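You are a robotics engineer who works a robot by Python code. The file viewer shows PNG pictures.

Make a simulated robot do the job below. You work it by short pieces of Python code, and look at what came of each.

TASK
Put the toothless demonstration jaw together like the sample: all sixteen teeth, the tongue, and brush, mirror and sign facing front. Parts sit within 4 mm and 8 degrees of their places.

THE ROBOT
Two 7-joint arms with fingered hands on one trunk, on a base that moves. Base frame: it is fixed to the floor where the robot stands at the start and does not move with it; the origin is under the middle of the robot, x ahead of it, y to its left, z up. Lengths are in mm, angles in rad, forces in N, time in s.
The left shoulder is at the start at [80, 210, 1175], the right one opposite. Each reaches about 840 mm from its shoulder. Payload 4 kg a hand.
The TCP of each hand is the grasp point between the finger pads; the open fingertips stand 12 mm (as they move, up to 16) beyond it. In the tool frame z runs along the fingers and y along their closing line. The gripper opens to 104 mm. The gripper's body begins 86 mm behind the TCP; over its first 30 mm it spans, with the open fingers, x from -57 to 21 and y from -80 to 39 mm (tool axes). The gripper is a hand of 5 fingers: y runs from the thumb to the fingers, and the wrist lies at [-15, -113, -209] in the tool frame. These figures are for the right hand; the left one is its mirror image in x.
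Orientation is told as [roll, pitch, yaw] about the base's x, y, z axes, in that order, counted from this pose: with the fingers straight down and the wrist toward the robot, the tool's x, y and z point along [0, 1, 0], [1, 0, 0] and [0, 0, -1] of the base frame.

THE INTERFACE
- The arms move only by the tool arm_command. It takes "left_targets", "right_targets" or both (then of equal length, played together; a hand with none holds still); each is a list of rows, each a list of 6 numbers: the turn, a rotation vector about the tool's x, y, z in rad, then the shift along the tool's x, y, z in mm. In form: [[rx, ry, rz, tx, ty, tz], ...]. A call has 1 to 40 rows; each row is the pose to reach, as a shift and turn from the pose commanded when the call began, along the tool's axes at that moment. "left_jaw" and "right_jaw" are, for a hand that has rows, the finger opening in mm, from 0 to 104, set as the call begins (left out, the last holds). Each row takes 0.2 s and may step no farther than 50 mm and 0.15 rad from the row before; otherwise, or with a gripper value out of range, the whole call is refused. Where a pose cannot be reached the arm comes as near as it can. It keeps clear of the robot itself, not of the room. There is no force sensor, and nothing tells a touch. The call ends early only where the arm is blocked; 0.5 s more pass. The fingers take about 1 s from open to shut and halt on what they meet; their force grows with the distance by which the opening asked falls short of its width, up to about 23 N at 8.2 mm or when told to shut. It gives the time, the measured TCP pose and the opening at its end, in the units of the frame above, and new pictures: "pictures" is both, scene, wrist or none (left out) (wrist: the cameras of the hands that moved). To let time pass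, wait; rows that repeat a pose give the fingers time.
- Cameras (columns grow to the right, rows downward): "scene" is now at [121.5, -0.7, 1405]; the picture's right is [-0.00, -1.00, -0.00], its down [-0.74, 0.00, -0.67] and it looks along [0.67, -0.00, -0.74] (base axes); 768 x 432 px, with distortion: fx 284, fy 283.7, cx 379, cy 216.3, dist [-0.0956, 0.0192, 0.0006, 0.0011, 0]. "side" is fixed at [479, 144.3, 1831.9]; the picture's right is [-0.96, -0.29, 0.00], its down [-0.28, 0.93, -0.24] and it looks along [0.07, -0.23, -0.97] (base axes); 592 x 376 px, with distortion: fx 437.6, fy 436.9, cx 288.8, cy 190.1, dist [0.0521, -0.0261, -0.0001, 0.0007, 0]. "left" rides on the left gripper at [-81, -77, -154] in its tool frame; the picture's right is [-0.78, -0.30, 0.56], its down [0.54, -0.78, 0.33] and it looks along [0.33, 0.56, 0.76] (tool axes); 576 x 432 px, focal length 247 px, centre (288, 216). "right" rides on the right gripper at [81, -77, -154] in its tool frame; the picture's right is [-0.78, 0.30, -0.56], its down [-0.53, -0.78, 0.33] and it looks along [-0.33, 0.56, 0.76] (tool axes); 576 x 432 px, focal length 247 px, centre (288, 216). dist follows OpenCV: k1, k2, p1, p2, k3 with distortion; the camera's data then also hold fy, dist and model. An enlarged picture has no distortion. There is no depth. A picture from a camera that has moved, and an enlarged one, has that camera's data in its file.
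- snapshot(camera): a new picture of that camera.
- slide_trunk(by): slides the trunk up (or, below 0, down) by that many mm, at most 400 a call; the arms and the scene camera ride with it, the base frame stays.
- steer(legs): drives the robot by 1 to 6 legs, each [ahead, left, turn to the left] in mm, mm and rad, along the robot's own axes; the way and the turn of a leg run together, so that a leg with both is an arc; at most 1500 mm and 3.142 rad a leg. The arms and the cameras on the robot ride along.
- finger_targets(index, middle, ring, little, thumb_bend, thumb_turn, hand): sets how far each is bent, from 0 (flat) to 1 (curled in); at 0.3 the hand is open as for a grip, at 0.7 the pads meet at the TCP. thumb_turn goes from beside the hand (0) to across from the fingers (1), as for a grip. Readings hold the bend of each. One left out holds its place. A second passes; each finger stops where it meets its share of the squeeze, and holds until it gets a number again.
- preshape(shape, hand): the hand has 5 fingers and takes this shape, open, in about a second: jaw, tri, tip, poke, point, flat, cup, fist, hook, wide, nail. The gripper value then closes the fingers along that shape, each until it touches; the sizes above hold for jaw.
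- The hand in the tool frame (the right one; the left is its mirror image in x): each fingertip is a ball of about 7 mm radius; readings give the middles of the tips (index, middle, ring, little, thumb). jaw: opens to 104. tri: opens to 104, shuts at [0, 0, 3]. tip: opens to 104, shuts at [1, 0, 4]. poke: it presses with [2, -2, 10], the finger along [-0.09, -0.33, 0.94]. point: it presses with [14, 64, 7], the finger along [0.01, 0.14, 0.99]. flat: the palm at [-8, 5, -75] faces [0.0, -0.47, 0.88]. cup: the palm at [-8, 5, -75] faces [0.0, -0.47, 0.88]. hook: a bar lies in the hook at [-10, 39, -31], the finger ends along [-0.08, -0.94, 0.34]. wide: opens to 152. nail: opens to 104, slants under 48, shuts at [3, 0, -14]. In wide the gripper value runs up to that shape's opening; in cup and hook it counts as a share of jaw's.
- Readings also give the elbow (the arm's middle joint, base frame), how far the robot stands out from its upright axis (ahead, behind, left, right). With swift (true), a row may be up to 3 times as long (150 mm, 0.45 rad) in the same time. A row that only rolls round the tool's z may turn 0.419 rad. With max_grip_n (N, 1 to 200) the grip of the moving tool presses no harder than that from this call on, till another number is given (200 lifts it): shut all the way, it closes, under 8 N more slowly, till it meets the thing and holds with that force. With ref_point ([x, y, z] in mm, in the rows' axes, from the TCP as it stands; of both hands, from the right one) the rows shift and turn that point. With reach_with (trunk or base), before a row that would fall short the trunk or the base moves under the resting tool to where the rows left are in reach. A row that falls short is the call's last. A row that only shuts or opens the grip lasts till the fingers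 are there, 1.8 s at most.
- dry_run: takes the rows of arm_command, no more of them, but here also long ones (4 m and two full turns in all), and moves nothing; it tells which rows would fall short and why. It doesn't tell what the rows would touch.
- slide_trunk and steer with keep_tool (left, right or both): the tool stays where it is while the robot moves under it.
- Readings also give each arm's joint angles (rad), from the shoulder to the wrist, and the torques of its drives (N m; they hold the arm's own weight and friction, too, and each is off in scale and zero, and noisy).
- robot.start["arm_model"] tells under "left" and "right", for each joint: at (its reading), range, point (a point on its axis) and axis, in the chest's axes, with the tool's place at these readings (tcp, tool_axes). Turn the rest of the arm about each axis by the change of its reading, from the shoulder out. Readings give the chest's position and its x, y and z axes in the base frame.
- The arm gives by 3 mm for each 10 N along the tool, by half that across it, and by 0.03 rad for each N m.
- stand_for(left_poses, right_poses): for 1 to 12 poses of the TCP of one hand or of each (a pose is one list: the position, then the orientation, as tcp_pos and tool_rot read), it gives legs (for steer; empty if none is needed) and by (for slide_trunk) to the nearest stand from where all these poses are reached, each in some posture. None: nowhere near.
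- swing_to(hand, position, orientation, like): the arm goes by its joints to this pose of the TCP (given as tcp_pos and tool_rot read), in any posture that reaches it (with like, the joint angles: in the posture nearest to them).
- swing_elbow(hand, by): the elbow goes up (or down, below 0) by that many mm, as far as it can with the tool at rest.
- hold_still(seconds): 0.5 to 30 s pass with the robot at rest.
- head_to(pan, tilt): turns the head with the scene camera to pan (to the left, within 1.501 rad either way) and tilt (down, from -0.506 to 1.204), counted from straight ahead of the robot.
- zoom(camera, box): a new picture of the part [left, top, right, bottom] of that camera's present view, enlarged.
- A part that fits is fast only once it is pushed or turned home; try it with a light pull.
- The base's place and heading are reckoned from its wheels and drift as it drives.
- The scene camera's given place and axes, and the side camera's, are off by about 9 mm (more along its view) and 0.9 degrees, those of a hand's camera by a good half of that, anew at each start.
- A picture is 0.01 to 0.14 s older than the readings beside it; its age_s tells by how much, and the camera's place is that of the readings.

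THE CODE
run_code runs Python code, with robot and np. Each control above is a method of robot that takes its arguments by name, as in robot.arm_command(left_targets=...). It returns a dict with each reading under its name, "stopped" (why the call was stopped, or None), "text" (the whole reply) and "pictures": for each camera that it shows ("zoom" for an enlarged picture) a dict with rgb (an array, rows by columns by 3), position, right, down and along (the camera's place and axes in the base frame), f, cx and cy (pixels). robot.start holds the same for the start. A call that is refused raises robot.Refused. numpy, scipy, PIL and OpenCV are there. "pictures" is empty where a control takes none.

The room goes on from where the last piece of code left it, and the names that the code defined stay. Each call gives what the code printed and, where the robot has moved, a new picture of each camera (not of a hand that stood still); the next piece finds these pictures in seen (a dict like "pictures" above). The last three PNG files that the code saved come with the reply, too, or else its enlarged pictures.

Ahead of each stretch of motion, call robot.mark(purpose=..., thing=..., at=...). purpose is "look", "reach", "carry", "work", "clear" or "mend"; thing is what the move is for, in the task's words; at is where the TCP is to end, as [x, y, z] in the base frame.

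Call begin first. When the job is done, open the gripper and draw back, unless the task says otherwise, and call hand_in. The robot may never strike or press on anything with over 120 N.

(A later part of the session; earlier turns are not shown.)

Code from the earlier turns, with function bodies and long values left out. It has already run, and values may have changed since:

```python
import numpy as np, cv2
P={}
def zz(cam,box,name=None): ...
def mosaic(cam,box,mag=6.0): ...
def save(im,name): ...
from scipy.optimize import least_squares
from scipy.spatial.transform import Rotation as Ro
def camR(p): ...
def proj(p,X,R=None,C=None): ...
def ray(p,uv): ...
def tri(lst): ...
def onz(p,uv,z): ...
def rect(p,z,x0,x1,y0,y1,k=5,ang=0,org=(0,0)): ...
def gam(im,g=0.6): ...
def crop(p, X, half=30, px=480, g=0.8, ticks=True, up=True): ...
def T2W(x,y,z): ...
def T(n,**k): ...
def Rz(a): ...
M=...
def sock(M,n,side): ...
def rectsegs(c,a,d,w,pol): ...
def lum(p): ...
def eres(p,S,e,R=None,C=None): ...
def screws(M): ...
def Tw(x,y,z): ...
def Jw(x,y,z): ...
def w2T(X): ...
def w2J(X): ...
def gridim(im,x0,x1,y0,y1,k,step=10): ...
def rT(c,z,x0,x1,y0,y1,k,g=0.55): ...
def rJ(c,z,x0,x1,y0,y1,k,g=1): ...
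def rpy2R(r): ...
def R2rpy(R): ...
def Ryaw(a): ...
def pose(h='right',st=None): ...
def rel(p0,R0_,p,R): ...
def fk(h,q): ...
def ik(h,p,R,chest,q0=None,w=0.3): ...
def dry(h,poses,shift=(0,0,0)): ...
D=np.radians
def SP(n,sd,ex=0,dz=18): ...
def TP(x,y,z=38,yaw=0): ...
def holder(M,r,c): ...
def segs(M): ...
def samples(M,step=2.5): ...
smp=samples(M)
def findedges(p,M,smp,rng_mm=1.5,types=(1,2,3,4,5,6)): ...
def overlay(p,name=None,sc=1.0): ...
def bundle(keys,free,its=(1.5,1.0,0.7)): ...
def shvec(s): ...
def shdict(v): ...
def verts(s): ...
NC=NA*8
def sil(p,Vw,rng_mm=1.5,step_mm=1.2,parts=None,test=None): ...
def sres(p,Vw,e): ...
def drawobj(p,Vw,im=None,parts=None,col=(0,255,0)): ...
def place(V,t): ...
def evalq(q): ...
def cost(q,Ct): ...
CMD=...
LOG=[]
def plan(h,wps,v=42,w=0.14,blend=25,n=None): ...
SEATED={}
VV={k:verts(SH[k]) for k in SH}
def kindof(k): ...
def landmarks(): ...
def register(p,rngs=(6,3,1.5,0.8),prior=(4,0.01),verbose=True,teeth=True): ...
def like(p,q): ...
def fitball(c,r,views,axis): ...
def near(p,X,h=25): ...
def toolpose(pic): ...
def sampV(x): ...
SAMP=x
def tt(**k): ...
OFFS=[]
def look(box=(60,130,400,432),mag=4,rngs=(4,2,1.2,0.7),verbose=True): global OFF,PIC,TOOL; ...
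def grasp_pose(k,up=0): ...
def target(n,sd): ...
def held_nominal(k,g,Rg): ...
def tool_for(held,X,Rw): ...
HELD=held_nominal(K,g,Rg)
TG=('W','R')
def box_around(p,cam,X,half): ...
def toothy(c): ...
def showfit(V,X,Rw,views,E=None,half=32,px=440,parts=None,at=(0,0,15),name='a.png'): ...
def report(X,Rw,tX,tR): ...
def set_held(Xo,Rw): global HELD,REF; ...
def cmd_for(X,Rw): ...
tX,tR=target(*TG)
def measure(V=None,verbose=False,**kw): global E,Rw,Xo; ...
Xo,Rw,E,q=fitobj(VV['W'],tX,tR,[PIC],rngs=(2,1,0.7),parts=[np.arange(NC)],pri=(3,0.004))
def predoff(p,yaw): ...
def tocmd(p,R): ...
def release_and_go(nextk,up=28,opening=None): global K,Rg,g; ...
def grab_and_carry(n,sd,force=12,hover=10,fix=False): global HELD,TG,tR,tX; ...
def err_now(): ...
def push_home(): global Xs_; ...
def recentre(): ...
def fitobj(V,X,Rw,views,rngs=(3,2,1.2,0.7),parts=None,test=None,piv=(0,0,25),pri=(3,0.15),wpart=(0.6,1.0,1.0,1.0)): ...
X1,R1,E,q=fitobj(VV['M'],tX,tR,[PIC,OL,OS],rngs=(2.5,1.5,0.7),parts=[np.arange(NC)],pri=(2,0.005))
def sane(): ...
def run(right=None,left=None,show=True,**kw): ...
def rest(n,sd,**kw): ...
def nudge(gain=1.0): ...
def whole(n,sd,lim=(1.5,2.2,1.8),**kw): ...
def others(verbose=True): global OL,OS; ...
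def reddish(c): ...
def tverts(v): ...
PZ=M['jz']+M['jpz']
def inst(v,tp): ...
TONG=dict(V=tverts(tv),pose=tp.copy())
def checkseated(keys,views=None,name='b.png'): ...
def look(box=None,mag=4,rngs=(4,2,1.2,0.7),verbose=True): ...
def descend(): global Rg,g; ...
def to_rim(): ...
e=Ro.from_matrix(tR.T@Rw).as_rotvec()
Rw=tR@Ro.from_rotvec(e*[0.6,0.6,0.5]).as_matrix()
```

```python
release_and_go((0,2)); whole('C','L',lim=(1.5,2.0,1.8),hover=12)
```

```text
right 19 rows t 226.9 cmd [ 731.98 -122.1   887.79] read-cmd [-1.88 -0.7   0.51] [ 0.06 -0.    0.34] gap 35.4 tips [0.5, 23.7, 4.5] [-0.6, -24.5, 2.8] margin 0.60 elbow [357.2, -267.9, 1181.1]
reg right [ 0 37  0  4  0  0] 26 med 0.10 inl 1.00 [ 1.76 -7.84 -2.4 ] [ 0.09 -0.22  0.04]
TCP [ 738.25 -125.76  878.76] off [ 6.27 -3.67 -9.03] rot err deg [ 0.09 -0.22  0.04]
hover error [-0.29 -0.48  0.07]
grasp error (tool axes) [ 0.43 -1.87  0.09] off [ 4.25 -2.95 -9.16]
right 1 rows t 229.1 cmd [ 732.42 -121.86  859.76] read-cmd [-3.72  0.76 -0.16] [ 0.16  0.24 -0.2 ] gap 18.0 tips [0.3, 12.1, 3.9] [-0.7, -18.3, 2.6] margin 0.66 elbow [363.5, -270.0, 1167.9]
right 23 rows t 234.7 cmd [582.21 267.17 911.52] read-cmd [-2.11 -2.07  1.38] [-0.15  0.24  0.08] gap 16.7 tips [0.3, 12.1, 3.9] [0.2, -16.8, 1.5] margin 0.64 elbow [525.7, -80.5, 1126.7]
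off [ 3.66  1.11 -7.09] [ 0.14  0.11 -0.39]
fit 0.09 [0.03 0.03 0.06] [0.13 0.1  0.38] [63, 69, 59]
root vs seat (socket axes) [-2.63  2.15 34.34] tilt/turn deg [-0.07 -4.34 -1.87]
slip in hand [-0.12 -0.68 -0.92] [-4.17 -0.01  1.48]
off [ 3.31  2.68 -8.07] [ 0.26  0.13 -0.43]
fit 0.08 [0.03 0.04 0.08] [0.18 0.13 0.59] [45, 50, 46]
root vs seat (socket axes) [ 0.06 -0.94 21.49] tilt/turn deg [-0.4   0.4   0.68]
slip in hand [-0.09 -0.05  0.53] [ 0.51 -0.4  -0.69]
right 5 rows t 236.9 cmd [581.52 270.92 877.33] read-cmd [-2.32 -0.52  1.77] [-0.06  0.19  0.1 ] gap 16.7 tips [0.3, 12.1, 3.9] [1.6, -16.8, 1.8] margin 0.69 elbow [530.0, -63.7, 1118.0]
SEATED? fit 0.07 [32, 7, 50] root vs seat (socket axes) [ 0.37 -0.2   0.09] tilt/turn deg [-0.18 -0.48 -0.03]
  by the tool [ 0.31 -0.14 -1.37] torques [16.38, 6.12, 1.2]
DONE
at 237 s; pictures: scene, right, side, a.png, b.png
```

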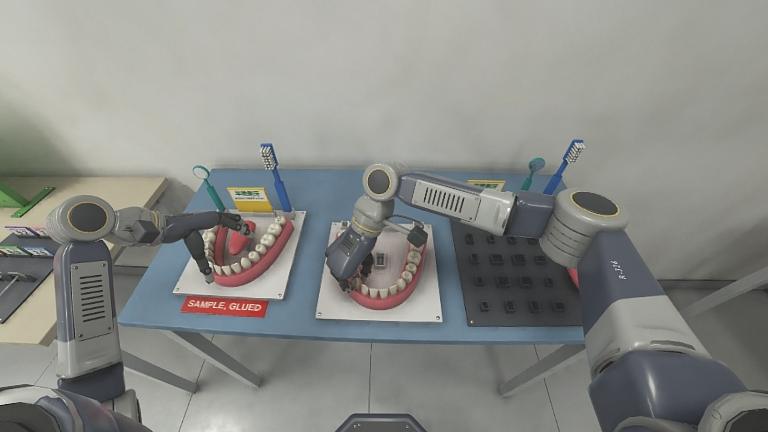

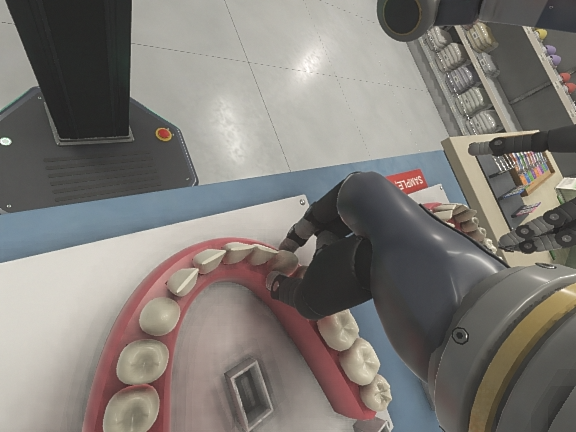

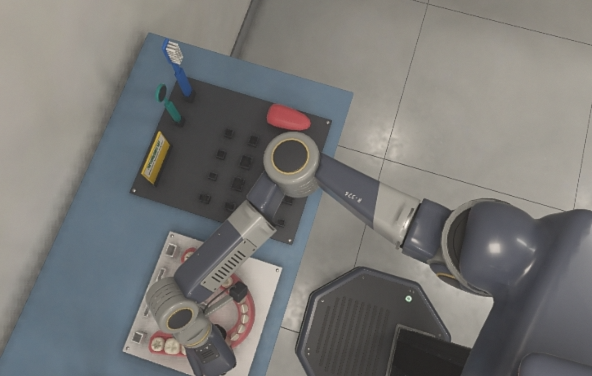

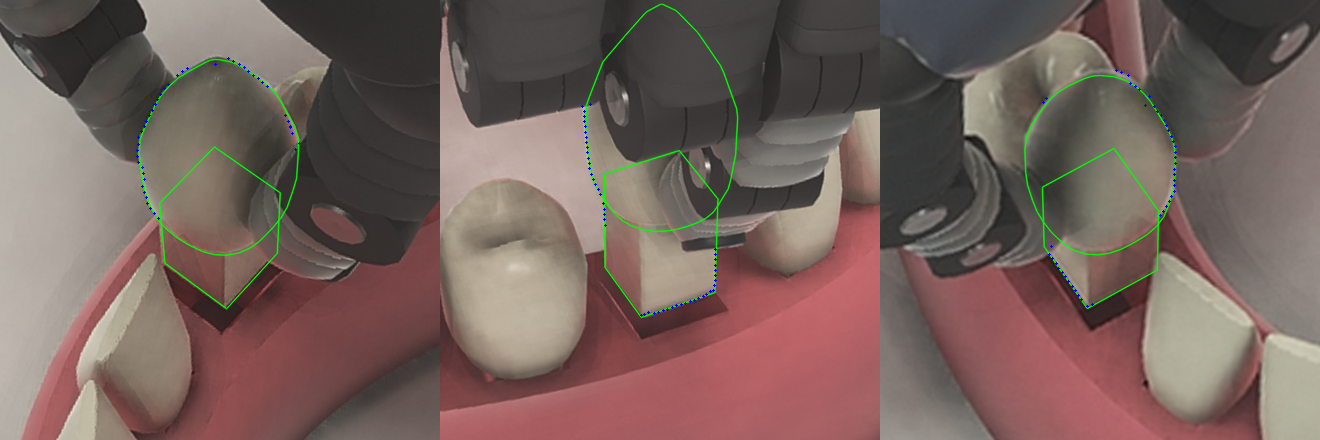

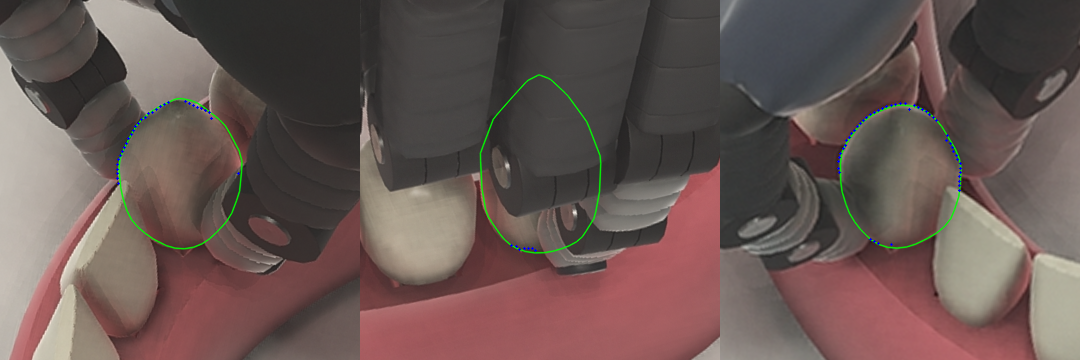

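```python
def yellow(c): c=np.maximum(c,1); return (c[...,0]/c[...,2]>1.9)&(c[...,1]/c[...,2]>1.6)&(c[...,0]>70)
def teal(c): c=np.maximum(c,1); return (c[...,1]/c[...,0]>1.5)&(c[...,1]/c[...,2]>0.92)
def blue(c): c=np.maximum(c,1); return (c[...,2]/c[...,0]>1.85)&(c[...,2]/c[...,1]>1.4)
def boxv(d,w,z0,z1,x=0): return np.array([[x+sx*d/2,sy*w/2,z] for z in (z0,z1) for sx,sy in [(1,1),(-1,1),(-1,-1),(1,-1)]],float)
def signv(v): return boxv(v[0],v[1],3,v[2]),[np.arange(8)]
def mirv(v):
    th=np.arange(24)*np.pi/12; disc=np.array([[v[6]+sx*v[4]/2,v[3]*np.cos(t),v[5]+v[3]*np.sin(t)] for sx in(-1,1) for t in th])
    return np.vstack([disc,boxv(v[0],v[1],3.3,v[2])]),[np.arange(48),np.arange(48,56)]
def brushv(v): return np.vstack([boxv(v[3],v[4],v[5],v[6],v[7]),boxv(v[0],v[1],3.3,v[2])]),[np.arange(8),np.arange(8,16)]
def JS(k): return np.r_[SAMP[:2],PZ]+Rz(SAMP[2])@[M[k+'x'],M[k+'y'],0]
OBJ={'sign':dict(fn=signv,v=[4,101,106.2],test=yellow,p=[859.5,-60.2],k='sg',hz=20),
     'mirror':dict(fn=mirv,v=[13,13,105,20.5,6,163,0],test=teal,p=[857,-177],k='mir',hz=29),
     'brush':dict(fn=brushv,v=[12,20,132,8,28,180,243,0],test=blue,p=[855,-248],k='br',hz=33)}
ims=[]
for nm,o in OBJ.items():
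    nv=len(o['v']); x=np.r_[o['v'],o['p'],M['ta'],0.]; x00=x.copy()
    def inst(x):
        V,parts=o['fn'](x[:nv]); return V,parts,V@Rz(x[nv+2]).T+[x[nv],x[nv+1],M['tz']],V@Rz(SAMP[2]).T+JS(o['k'])+[0,0,x[nv+3]]
    for rg in (5,3,1.5,0.8):
        V,parts,A,B=inst(x); E_=[(2,c,sil(P[c],A,rg,1.5,parts,o['test'])) for c in ['sc','sd','r0','l0','sc1','r1','sd2','r2','sc2']]+[(3,c,sil(P[c],B,rg,1.5,parts,o['test'])) for c in ['sc','sc1','l1']]
        for i,c,e in E_:
            if len(e['i']):
                keep=V[e['i'],2]*(1-e['t'])+V[e['j'],2]*e['t']>o['hz']+4
                for f_ in ('i','j','t','uv','n','part'): e[f_]=e[f_][keep]
        def f(x):
            I_=inst(x); r=np.concatenate([sres(P[c],I_[i],e) for i,c,e in E_]); fs=rg*0.3
            return np.r_[np.sign(r)*fs*np.sqrt(np.log1p((r/fs)**2)),(x-x00)*0.03]
        s_=least_squares(f,x,x_scale='jac',max_nfev=20); x=s_.x
    V,parts,A,B=inst(x); o.update(v=x[:nv],V=V,parts=parts,X=np.r_[x[nv:nv+2],M['tz']],R=Rz(x[nv+2]),seatdz=x[nv+3])
    print(nm,len(s_.fun),np.median(np.abs(s_.fun)).round(3),x[:nv],o['X'],np.degrees(x[nv+2]).round(1),'sample dz',x[nv+3].round(2))
    ims.append(np.hstack([drawobj(crop(P[c],(W_.max(0)+W_.min(0))/2,np.ptp(W_[:,2])*0.5+12,420,1),W_,parts=parts) for c,W_ in [('r0',A),('sc2',A),('r2',A),('sc1',B)]]))
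save(np.vstack(ims),'a.png')
```

```text
sign 1634 0.078 [  3.65 101.57 107.27] [860.38 -60.01 815.09] -1.5 sample dz 0.69
mirror 1146 0.089 [ 12.92  13.17 112.39  20.15   5.1  163.23   0.16] [ 862.25 -177.1   815.09] -1.5 sample dz 0.39
brush 1184 0.159 [ 11.25  20.52 132.42   2.86  26.22 169.9  241.95   2.41] [ 858.03 -248.2   815.09] -1.4 sample dz 2.52
at 237 s; pictures: a.png
```

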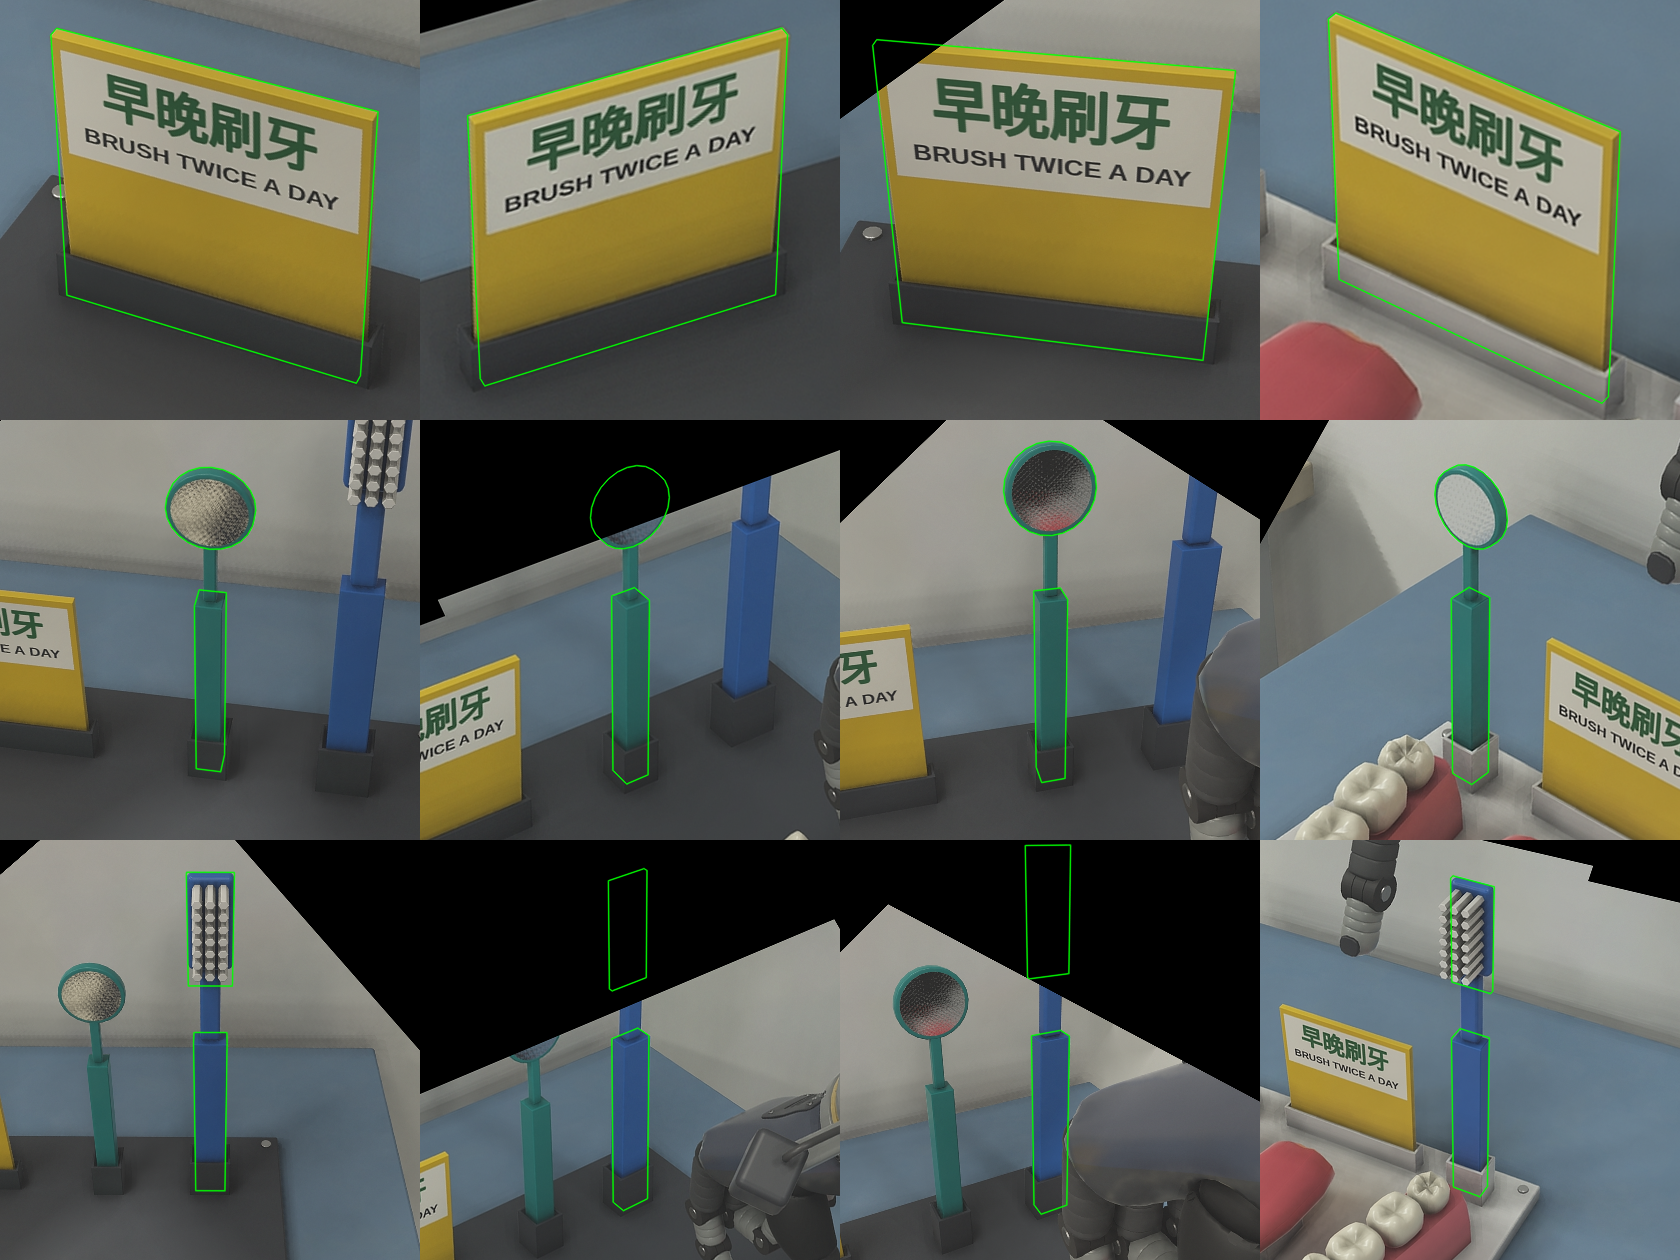

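```python
SEATED[TG]=VV['C']@tR.T+tX
Vt=np.vstack([TONG['V'],boxv(32.4,16.3,3.3,21)])
OBJ['tongue']=dict(V=Vt,parts=[np.arange(216),np.arange(216,224)],test=reddish,X=TONG['pose'][:3],R=Rz(M['ta']),k='tg',hz=16,seatdz=0)
LOOSE={'tongue','sign','mirror'}
def register(p,rngs=(6,3,1.5,0.8),prior=(4,0.01),verbose=True,teeth=True):
    S=segs(M); Rp,Cp=p['R'].copy(),p['C'].copy(); x=np.zeros(6)
    LM=[(V,[np.arange(NC)],toothy,None) for V in SEATED.values()]+[(OBJ[n]['V']@OBJ[n]['R'].T+OBJ[n]['X'],OBJ[n]['parts'],OBJ[n]['test'],OBJ[n]['X'][2]+OBJ[n]['hz']+6) for n in LOOSE]
    for rg in rngs:
        e=findedges(p,M,smp,rg,types=(1,2,3,4) if rg>1.6 else (1,2,3,4,5,6))
        Xs=[];U=[];N=[];Wt=[]
        for Vw,parts,test,zmin in LM:
            if ((Vw-p['C'])@p['R'][:,2]).min()<30: continue
            s_=sil(p,Vw,rg,2.5,parts,test)
            if len(s_['i'])>5:
                X_=Vw[s_['i']]*(1-s_['t'][:,None])+Vw[s_['j']]*s_['t'][:,None]; k=X_[:,2]>(zmin or 860)
                Xs.append(X_[k]);U.append(s_['uv'][k]);N.append(s_['n'][k]);Wt.append(np.full(k.sum(),1/max(1,s_['ppm']*(0.35 if zmin else 0.8))))
        Xs,U,N,Wt=[np.concatenate(a) if len(a) else np.zeros(sh) for a,sh in ((Xs,(0,3)),(U,(0,2)),(N,(0,2)),(Wt,(0,)))]
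        fs=max(0.7,rg*0.9)
        def f(x):
            R=Ro.from_rotvec(x[3:]).as_matrix()@Rp; C=Cp+x[:3]
            r=np.r_[eres(p,S,e,R,C)*np.where(e['ty']==5,0.5,1) if len(e['uv']) else [],((proj(p,Xs,R,C)-U)*N).sum(1)*Wt]
            return np.r_[np.sign(r)*fs*np.sqrt(np.log1p((r/fs)**2)) if rg<4 else np.sign(r)*fs*np.sqrt(2*(np.sqrt(1+(r/fs)**2)-1)),x[:3]/prior[0],x[3:]/prior[1]]
        sol=least_squares(f,x,x_scale=[1,1,1,.002,.002,.002]); x=sol.x
        p['R']=Ro.from_rotvec(x[3:]).as_matrix()@Rp; p['C']=Cp+x[:3]
    rr=sol.fun[:-6]
    if verbose: print('reg',p.get('cam'),np.bincount(e['ty'],minlength=7)[1:],len(U),'med %.2f'%np.median(np.abs(rr)),'inl %.2f'%np.mean(np.abs(rr)<0.8),x[:3],np.degrees(x[3:]))
    return x
o=OBJ['tongue']; Rg=Ryaw(M['ta']+np.pi/2); g=o['X']+o['R']@[8,0,35.7]-Rg@[0,-0.7,3.5]
c0,R_=CMD['right']; hp,hR=tocmd(g+[0,0,55],Rg)
robot.mark(purpose='clear',thing='canine',at=list(c0+[0,0,45]))
run(right=[CMD['right']],right_jaw=34,show=False)
robot.mark(purpose='reach',thing='tongue',at=list(hp-[0,0,55]))
run(right=plan('right',[(c0+[0,0,30],R_),(c0+[0,0,68],R_),(hp+[0,0,22],hR),(hp,hR)],v=[25,40,48,30],blend=[5,25,20]))
ST=robot.preshape(shape='tri',hand='right'); print(ST['right_fingertips'],ST['right_finger_gap'])
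OFF=predoff(hp,M['ta']+np.pi/2); look(rngs=(8,5,3,1.5,0.7)); print('hover error',TOOL[0]-g-[0,0,55])
others(False); checkseated([k for k in SEATED if k[1]=='L'])
save(np.hstack([drawobj(crop(PIC,g+[0,0,15],90,640,1),o['V']@o['R'].T+o['X'],parts=o['parts'])]+[crop(p,Jw(-15,0,10),125,640,1)['rgb'] for p in (OL,OS)]),'a.png')
```

```text
right 15 rows t 242.5 cmd [ 610.16 -245.62  919.64] read-cmd [-1.36 -0.48  1.36] [0.01 0.4  0.18] gap 36.2 tips [0.9, 23.6, 3.7] [-0.5, -24.7, 1.9] margin 0.27 elbow [331.1, -279.3, 1137.8]
[[7.7, 57.0, 2.5], [-9.1, 54.9, 5.4], [-25.1, -7.3, -55.8], [-37.3, -7.7, -61.7], [0.0, -58.3, 2.3]] 95.9
reg right [ 30  51   3  55 189  94] 361 med 0.35 inl 0.91 [ 0.9  -3.83  2.41] [ 0.25  0.28 -0.18]
TCP [ 614.65 -252.8   911.6 ] off [ 4.49 -7.17 -8.04] rot err deg [ 0.25  0.28 -0.18]
hover error [ 0.36 -3.47  2.31]
I1 L fit 0.06 [38, 80] root [0.04 0.54 1.06] deg [ 0.58 -1.33  0.6 ]
I2 L fit 0.05 [82, 59] root [ 0.29 -0.59 -0.06] deg [-0.13 -0.68 -0.61]
W L fit 0.09 [81, 79] root [-0.12 -1.34 -0.53] deg [-2.18 -0.3  -0.42]
M2 L fit 0.07 [82, 78] root [ 1.78 -0.07 -0.56] deg [ 0.77 -2.86  0.76]
M1 L fit 0.07 [103, 80] root [ 0.67 -0.31 -0.52] deg [ 0.24 -2.1  -0.04]
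P2 L fit 0.05 [87, 56] root [-0.43  0.11 -0.21] deg [-0.35  1.04  0.67]
P1 L fit 0.06 [96, 58] root [-1.32  0.83 -0.27] deg [1.41 1.59 1.34]
C L fit 0.06 [96, 64] root [-0.33  0.24 -0.06] deg [ 0.86  0.93 -0.55]
at 244 s; pictures: scene, right, side, a.png
```

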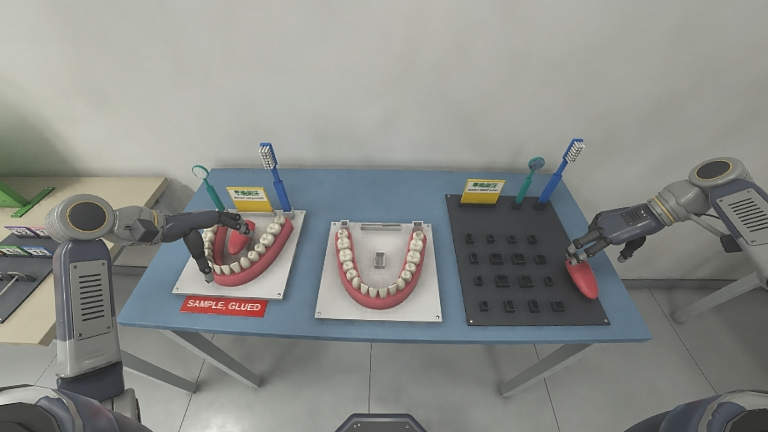

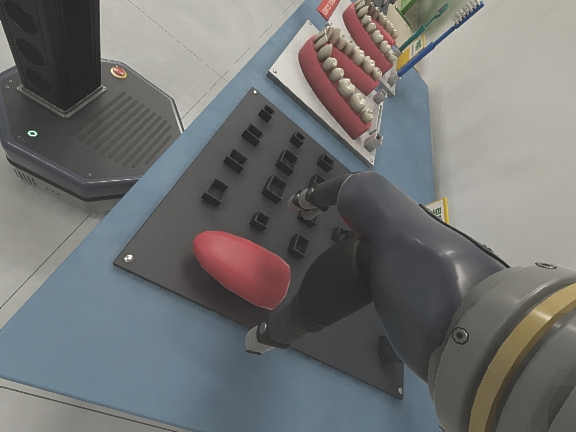

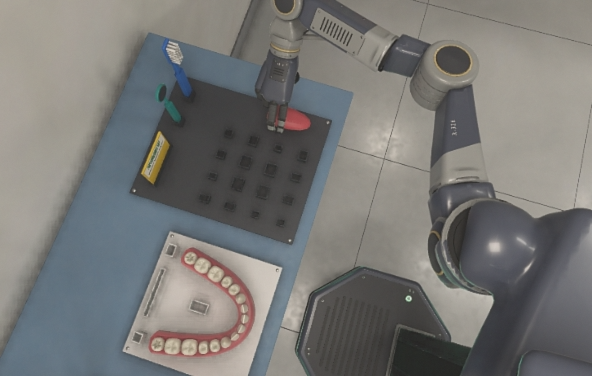

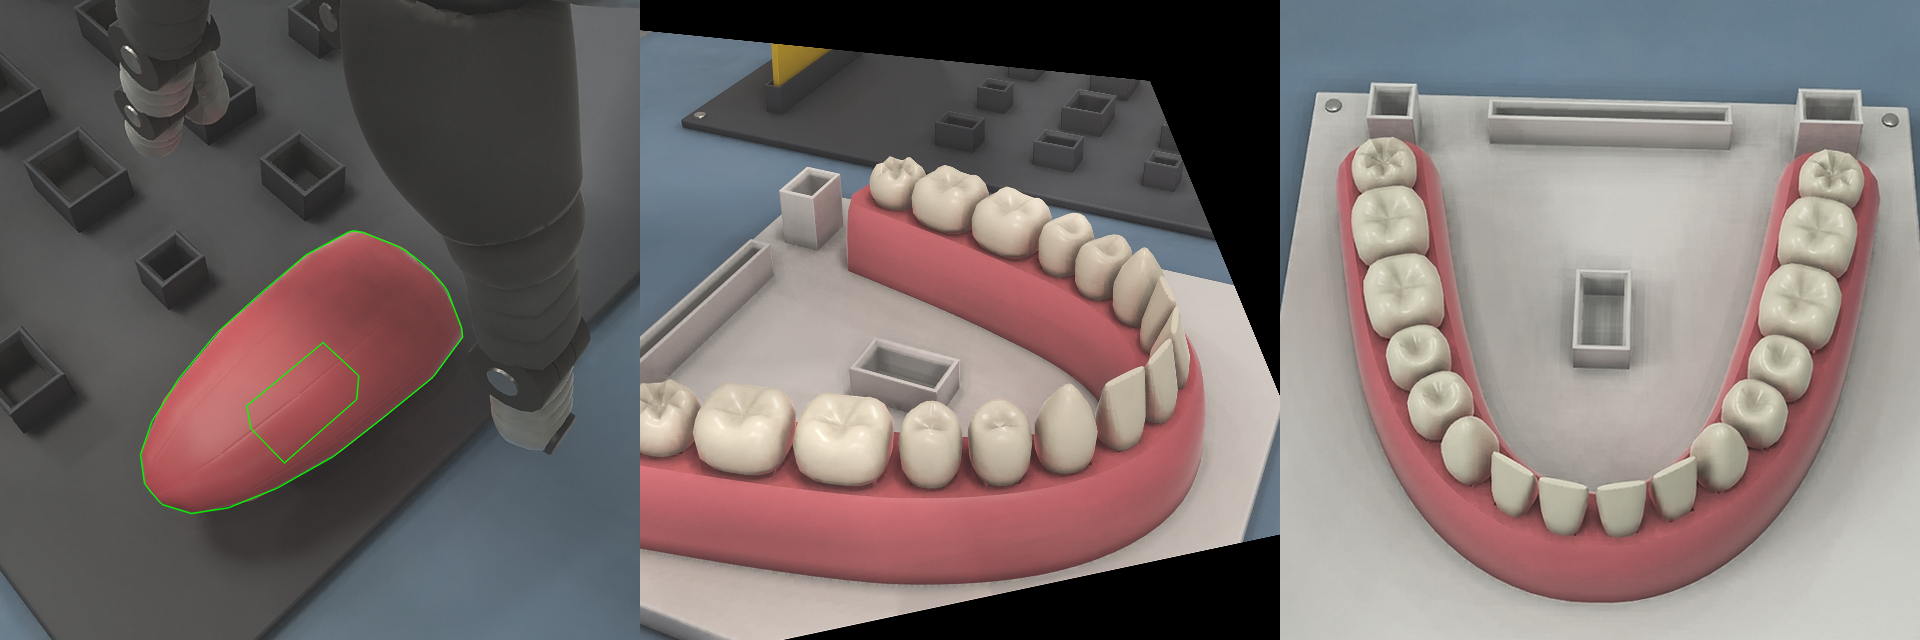

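```python
def down_to(g,Rg,up,jaw=None,v=18):
    cp,cR=CMD['right']; d=g-TOOL[0]; e=d+[0,0,up]; t=cp+d-np.clip(e*0.4,-1,1)+[0.3,0,0]; R=Rg@TOOL[1].T@cR
    run(right=plan('right',[(t+[0,0,up*0.55],R),(t,R)],v=v,blend=8),**({'right_jaw':jaw} if jaw else {}))
    look(); print('grasp error (tool axes)',Rg.T@(TOOL[0]-g),ST['right_fingertips'])
down_to(g,Rg,55,68)
save(drawobj(crop(PIC,g,70,640,1),o['V']@o['R'].T+o['X'],parts=o['parts']),'a.png')
```

```text
right 5 rows t 245.2 cmd [ 610.24 -243.15  863.25] read-cmd [-0.34 -0.25  1.85] [-0.16  0.18  0.11] gap 69.1 tips [9.5, 41.2, 3.2] [-0.4, -40.9, 2.9] margin 0.36 elbow [332.3, -271.0, 1112.2]
reg right [ 30  57   7  18 186  95] 207 med 0.37 inl 0.94 [-0.26  2.75  0.14] [ 0.1   0.19 -0.29]
TCP [ 614.32 -247.74  855.2 ] off [ 4.08 -4.58 -8.06] rot err deg [ 0.1   0.19 -0.29]
grasp error (tool axes) [ 0.    1.59 -0.91] [[9.5, 41.2, 3.2], [-9.1, 41.5, 4.4], [-25.1, -7.3, -55.8], [-36.4, -8.0, -61.5], [-0.4, -40.9, 2.9]]
at 245 s; pictures: scene, right, side, a.png
```

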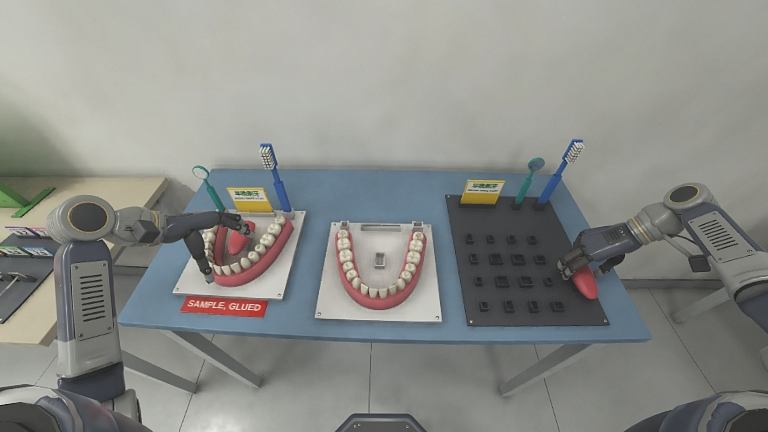

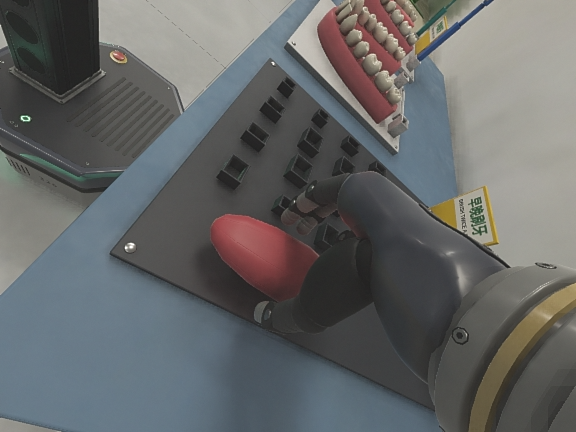

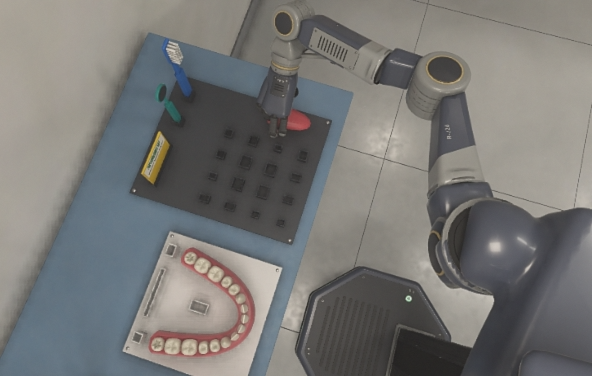

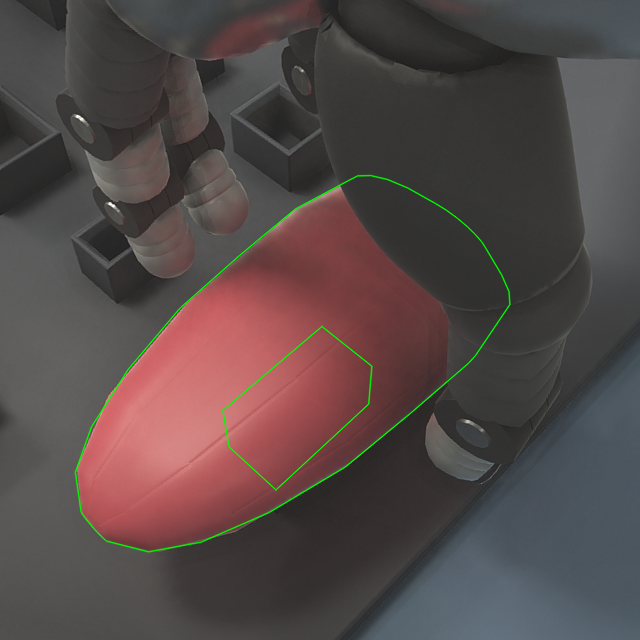

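```python
def otarget(nm):
    o=OBJ[nm]; return Jw(M[o['k']+'x'],M[o['k']+'y'],M['jpz']),Rz(M['ja'])
def rimz(nm): return M[OBJ[nm]['k']+'z']-M['jpz']
def omeasure(nm,piv,at,half=60,pri=(3,0.1),rngs=(4,2.5,1.5,0.8),box=None,lbox=None,sbox=None):
    global Xo,Rw,E,OL,OS
    o=OBJ[nm]; look(box,rngs=(6,3,1.5,0.7),verbose=False); print('off',OFF,np.degrees(OFFS[-1][3]))
    OL=mosaic('left',lbox or [330,0,560,180]); OL['R'],OL['C']=P['l2']['R'].copy(),P['l2']['C'].copy(); register(OL,(2,1.2,0.7),prior=(1.5,0.003),verbose=False)
    OS=mosaic('scene',sbox or [322,200,450,325]); OS['R'],OS['C']=P['sc2']['R'].copy(),P['sc2']['C'].copy(); register(OS,(3,2,1.2,0.7),prior=(2,0.004),verbose=False)
    Xo,Rw,E,q=fitobj(o['V'],TOOL[0]+TOOL[1]@HELD[0],TOOL[1]@HELD[1],[PIC,OL,OS],rngs=rngs,parts=o['parts'],test=o['test'],piv=piv,pri=pri,wpart=(0.6,1))
    print('fit %.2f'%q[0],q[1],q[2],[np.bincount(e['part'],minlength=2).tolist() for e in E]); report(Xo,Rw,tX,tR); print('rim at',rimz(nm),'slip in hand',TOOL[1].T@(Xo-TOOL[0])-HELD[0],np.degrees(Ro.from_matrix(TOOL[1].T@Rw@HELD[1].T).as_rotvec()))
    showfit(o['V'],Xo,Rw,[PIC,OL,OS],E,half=half,px=600,parts=o['parts'],at=at)
HELD=(TOOL[1].T@(o['X']-TOOL[0]),TOOL[1].T@o['R']); LOOSE.discard('tongue'); tX,tR=otarget('tongue')
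run(right=[CMD['right']],right_jaw=0,max_grip_n=14)
if 40<ST['right_finger_gap']<57:
    c0,R_=CMD['right']; hp,hR=tocmd(*tool_for(HELD,tX+[0,0,rimz('tongue')+12],tR))
    robot.mark(purpose='carry',thing='tongue',at=list(hp-[0,0,28]))
    run(right=plan('right',[(c0+[0,0,24],R_),(c0+[0,0,98],R_),(hp+[0,0,66],hR),(hp,hR)],v=[16,35,45,22],blend=[5,45,20]))
    omeasure('tongue',(8,0,35),(0,0,25))
```

```text
right 1 rows t 246.7 cmd [ 610.24 -243.15  863.25] read-cmd [-1.64 -0.85  0.55] [-0.16  0.18  0.11] gap 44.4 tips [8.2, 28.1, 4.3] [0.4, -31.6, 3.3] margin 0.36 elbow [331.6, -271.4, 1111.4]
right 18 rows t 251.4 cmd [672.38 224.05 897.07] read-cmd [-0.98 -1.45  1.03] [ 0.09  0.15 -0.24] gap 43.0 tips [7.8, 27.1, 3.7] [1.0, -32.2, 2.7] margin 0.75 elbow [504.7, -135.0, 1134.0]
off [ 5.73  0.97 -8.3 ] [ 0.18  0.07 -0.48]
fit 0.10 [0.03 0.04 0.04] [0.13 0.05 0.07] [[128, 0], [77, 62], [193, 0]]
root vs seat (socket axes) [ 1.25  0.06 27.69] tilt/turn deg [ 1.08  0.35 -1.45]
rim at 15.87074009862658 slip in hand [-0.39  1.02 -0.08] [-0.89  0.28  0.97]
at 251 s; pictures: scene, right, side, a.png
```

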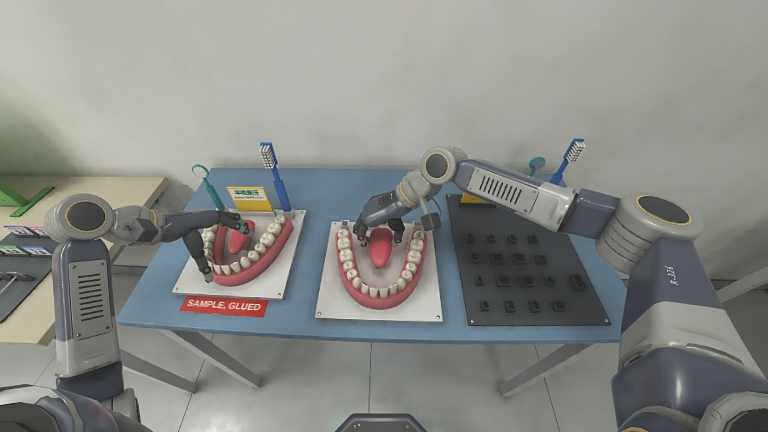

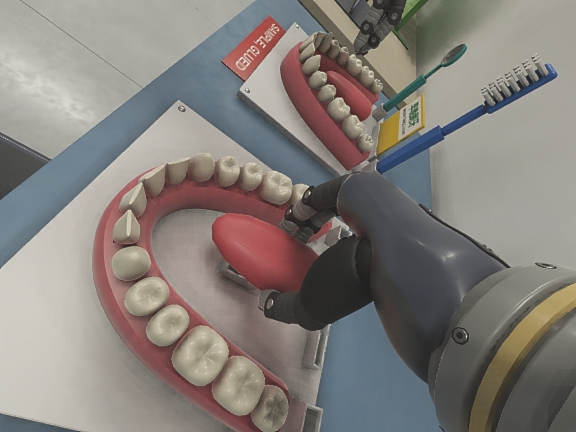

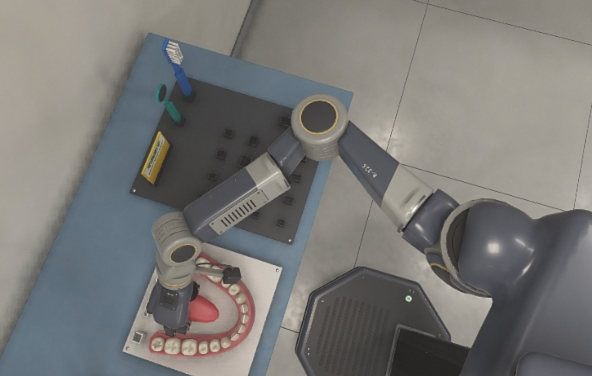

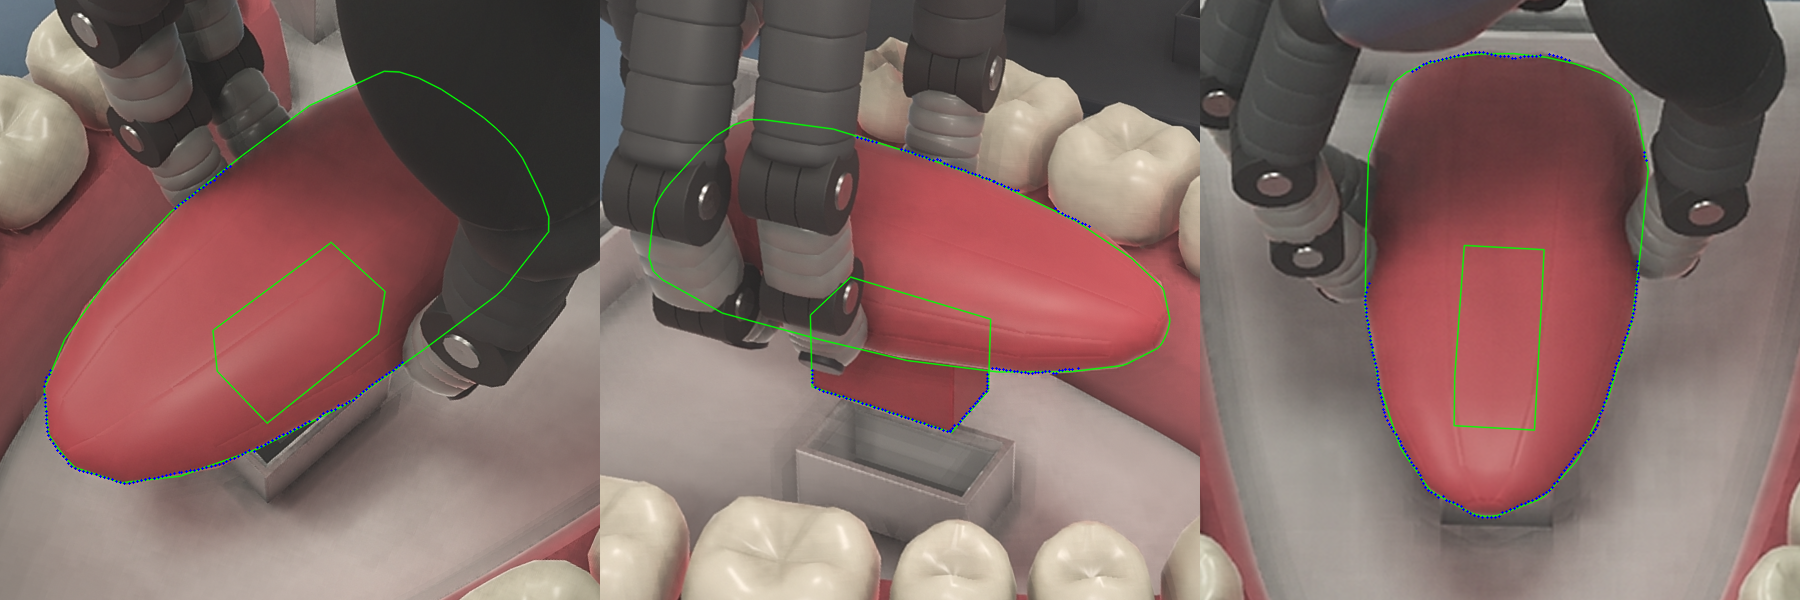

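```python
set_held(Xo,Rw); rz=rimz('tongue'); ff=np.array([0.7,0,0])
run(right=plan('right',[cmd_for(tX+ff+[0,0,rz+6],tR),cmd_for(tX+ff+[0,0,rz+2],tR)],v=9,w=0.08,blend=3),show=False)
omeasure('tongue',(8,0,35),(0,0,25)); e,a=err_now()
if np.abs(e[:2]).max()<1.8 and np.abs(a).max()<2.5:
    set_held(Xo,Rw); robot.mark(purpose='work',thing='tongue',at=list(cmd_for(tX,tR)[0]))
    run(right=[cmd_for(tX+[f,0,z],tR) for z,f in ((e[2]-1.2,0),(11,0.2),(5,0.4),(1,0.5),(-1.3,0.5))])
    omeasure('tongue',(8,0,35),(0,0,25),pri=(3,0.03)); print(ST['right_joint torques'])
```

```text
off [ 3.83  1.71 -7.32] [ 0.23 -0.01 -0.38]
fit 0.10 [0.03 0.04 0.04] [0.11 0.05 0.07] [[153, 0], [61, 60], [194, 0]]
root vs seat (socket axes) [-0.83  0.24 19.01] tilt/turn deg [-0.64  0.04  0.76]
rim at 15.87074009862658 slip in hand [-0.34 -0.5  -0.17] [ 0.67  0.11 -0.66]
right 5 rows t 253.6 cmd [672.88 224.16 866.99] read-cmd [-2.18 -0.96  3.61] [-0.04  0.2   0.22] gap 42.9 tips [7.8, 27.1, 3.7] [-0.4, -32.3, 2.5] margin 0.80 elbow [502.2, -126.7, 1119.5]
off [ 4.36  1.14 -6.12] [ 0.11  0.17 -0.11]
fit 0.10 [0.03 0.04 0.04] [0.15 0.07 0.08] [[183, 0], [76, 0], [195, 0]]
root vs seat (socket axes) [-0.4  -1.2   0.12] tilt/turn deg [-1.31  1.97  0.7 ]
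rim at 15.87074009862658 slip in hand [ 1.35 -0.53 -0.2 ] [ 1.18  1.8  -0.45]
[-0.33, 17.48, 6.71, 0.73, -0.01, 0.46, -0.11]
at 254 s; pictures: scene, right, side, a.png
```

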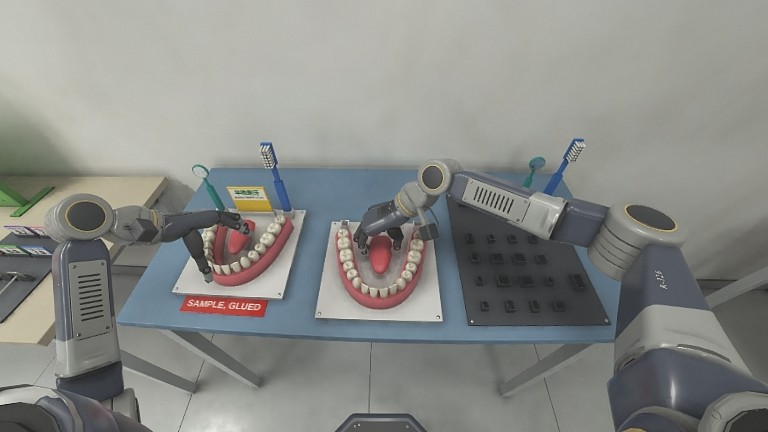

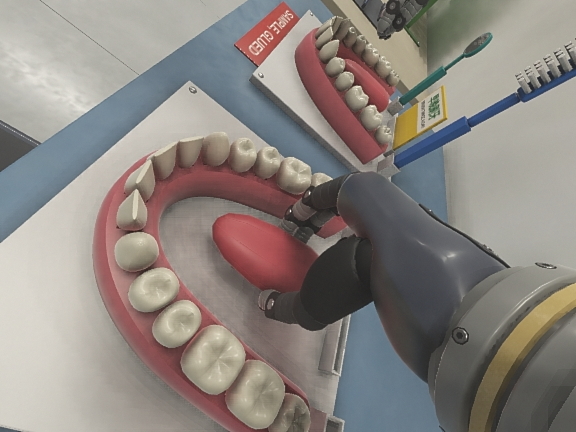

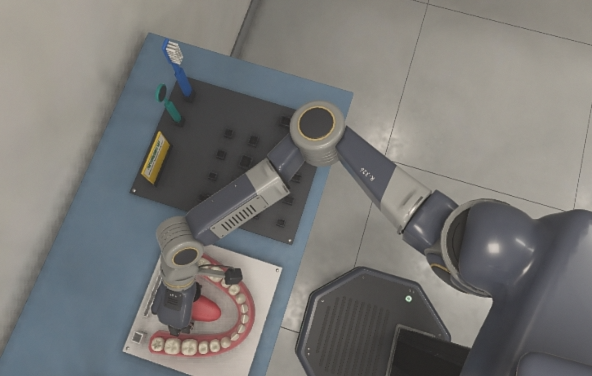

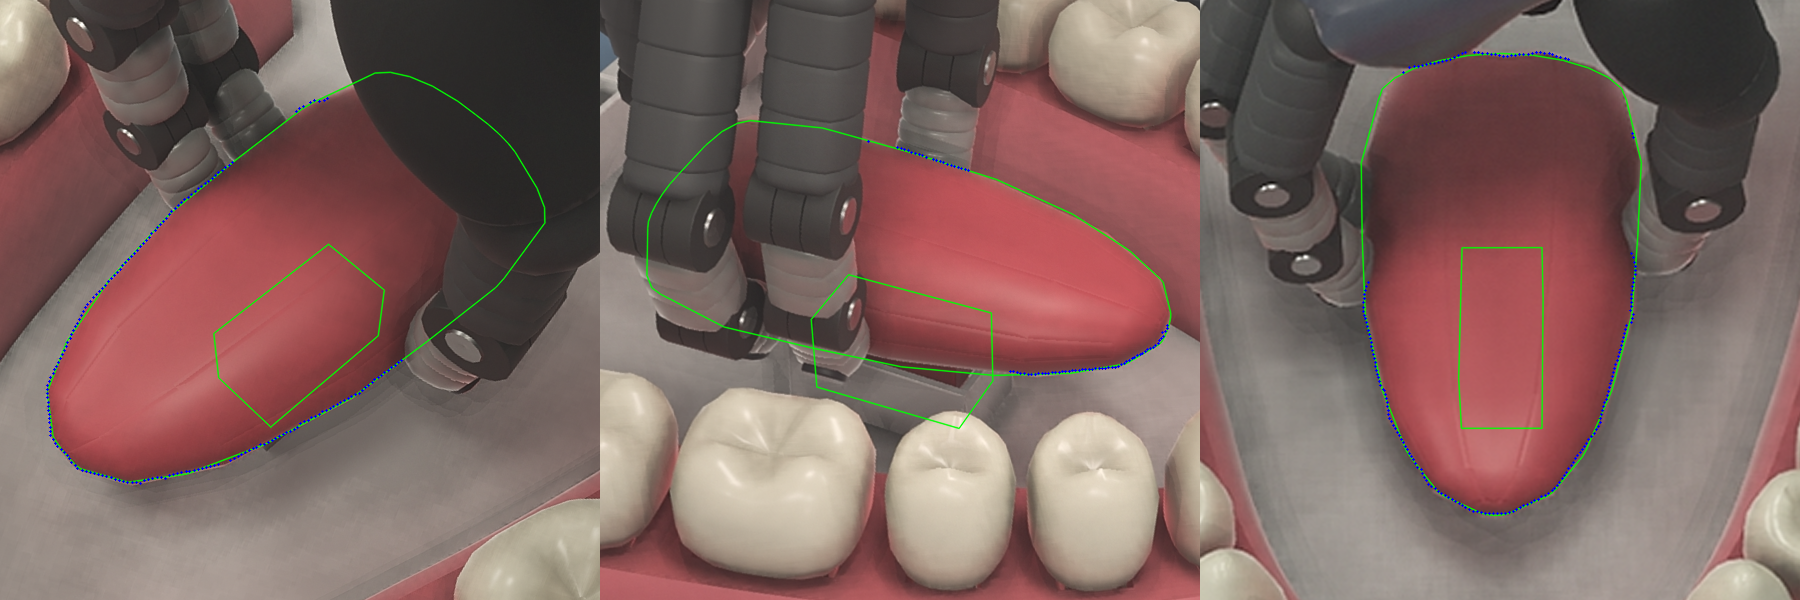

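```python
def rboxv(d,w,z0,z1,x,r=2.0):
    return np.array([[x+sx*(d/2-r*(a!=0)),sy*(w/2-r*(a!=1)),z+sz*r*(a!=2)] for z,sz in ((z0,1),(z1,-1)) for sx in (1,-1) for sy in (1,-1) for a in range(3)],float)
def brushv(v): return np.vstack([rboxv(v[3],v[4],v[5],v[6],v[7]),boxv(v[0],v[1],3.3,v[2])]),[np.arange(24),np.arange(24,32)]
o=OBJ['brush']; x=np.r_[12.2,20.5,132.4,8,27,179,243,0,858,-248.2,0,0,M['ta']]; x00=x.copy()
def inst(x):
    V,parts=brushv(x[:8]); R=Ro.from_rotvec(x[10:13]).as_matrix(); return V,parts,V@R.T+[x[8],x[9],M['tz']],V@Rz(SAMP[2]).T+JS('br')+[0,0,0.4]
for rg in (4,2.5,1.5,0.8):
    V,parts,A,B=inst(x); E_=[(2,c,sil(P[c],A,rg,1.5,parts,blue)) for c in ['sc','sd','r0','l0','sc1','r1','sd2','r2','sc2']]+[(3,c,sil(P[c],B,rg,1.5,parts,blue)) for c in ['sc','sc1','l1']]
    for i,c,e in E_:
        if len(e['i']):
            z=V[e['i'],2]*(1-e['t'])+V[e['j'],2]*e['t']; xx=V[e['i'],0]*(1-e['t'])+V[e['j'],0]*e['t']; keep=(z>37)&((e['part']==1)|(xx>0)|(z>238))
            for f_ in ('i','j','t','uv','n','part'): e[f_]=e[f_][keep]
    def f(x):
        I_=inst(x); r=np.concatenate([sres(P[c],I_[i],e) for i,c,e in E_]); fs=rg*0.3
        return np.r_[np.sign(r)*fs*np.sqrt(np.log1p((r/fs)**2)),(x-x00)*np.r_[2,2,.1,.5,.3,.3,.1,1,[0.03]*5]]
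    s_=least_squares(f,x,x_scale='jac',max_nfev=20); x=s_.x
print(np.median(np.abs(s_.fun)),x[:10],np.degrees(x[10:]))
V,parts,A,B=inst(x); o.update(v=x[:8],V=V,parts=parts,X=np.r_[x[8:10],M['tz']],R=Ro.from_rotvec(x[10:13]).as_matrix())
cc=[crop(P[c],A[:24].mean(0),50,480,1) for c in ['sd','sc1','r0','sc']]
save(np.hstack([drawobj(c,A,parts=parts) for c in cc]),'a.png'); CB=cc
Rgm=Ryaw(M['ta'])@Ro.from_rotvec([0,D(12),0]).as_matrix(); print('tool z',Rgm[:,2])
for s_ in (1,-1):
    R=Ryaw(M['ta'])@Ro.from_rotvec([0,D(12)*s_,0]).as_matrix()
    if R[1,2]<0: Rgm=R
gm=OBJ['mirror']['X']+[0,0,163]-Rgm@[0,-0.5,3.5]; jm=otarget('mirror')[0]+[0,0,163]-Rgm@[0,-0.5,3.5]
p0,Rr=CMD['right']; seq=[(p0+[0,0,80],Rr),tocmd(gm+[0,0,45],Rgm),tocmd(gm,Rgm),tocmd(gm+[0,0,60],Rgm),tocmd(gm+[-70,30,90],Rgm),tocmd(jm+[0,0,75],Rgm),tocmd(jm+[0,0,35],Rgm),tocmd(jm,Rgm)]
print(robot.dry_run(right_targets=[rel(p0,Rr,p,R) for p,R in seq])['text'])
```

```text
0.0601052912860205 [  11.95   20.2   132.83    7.27   25.99  183.91  244.07    2.12  860.71 -248.1 ] [ 0.05 -1.67 -1.65]
tool z [ 0.01  0.21 -0.98]
every row is in reach
right fingertips at the last pose, as now bent (base frame): [[790.0, 324.0, 993.0], [791.0, 307.0, 996.0], [758.0, 307.0, 1068.0], [757.0, 296.0, 1075.0], [731.0, 318.0, 996.0]]
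at 254 s; pictures: scene, side, a.png
```

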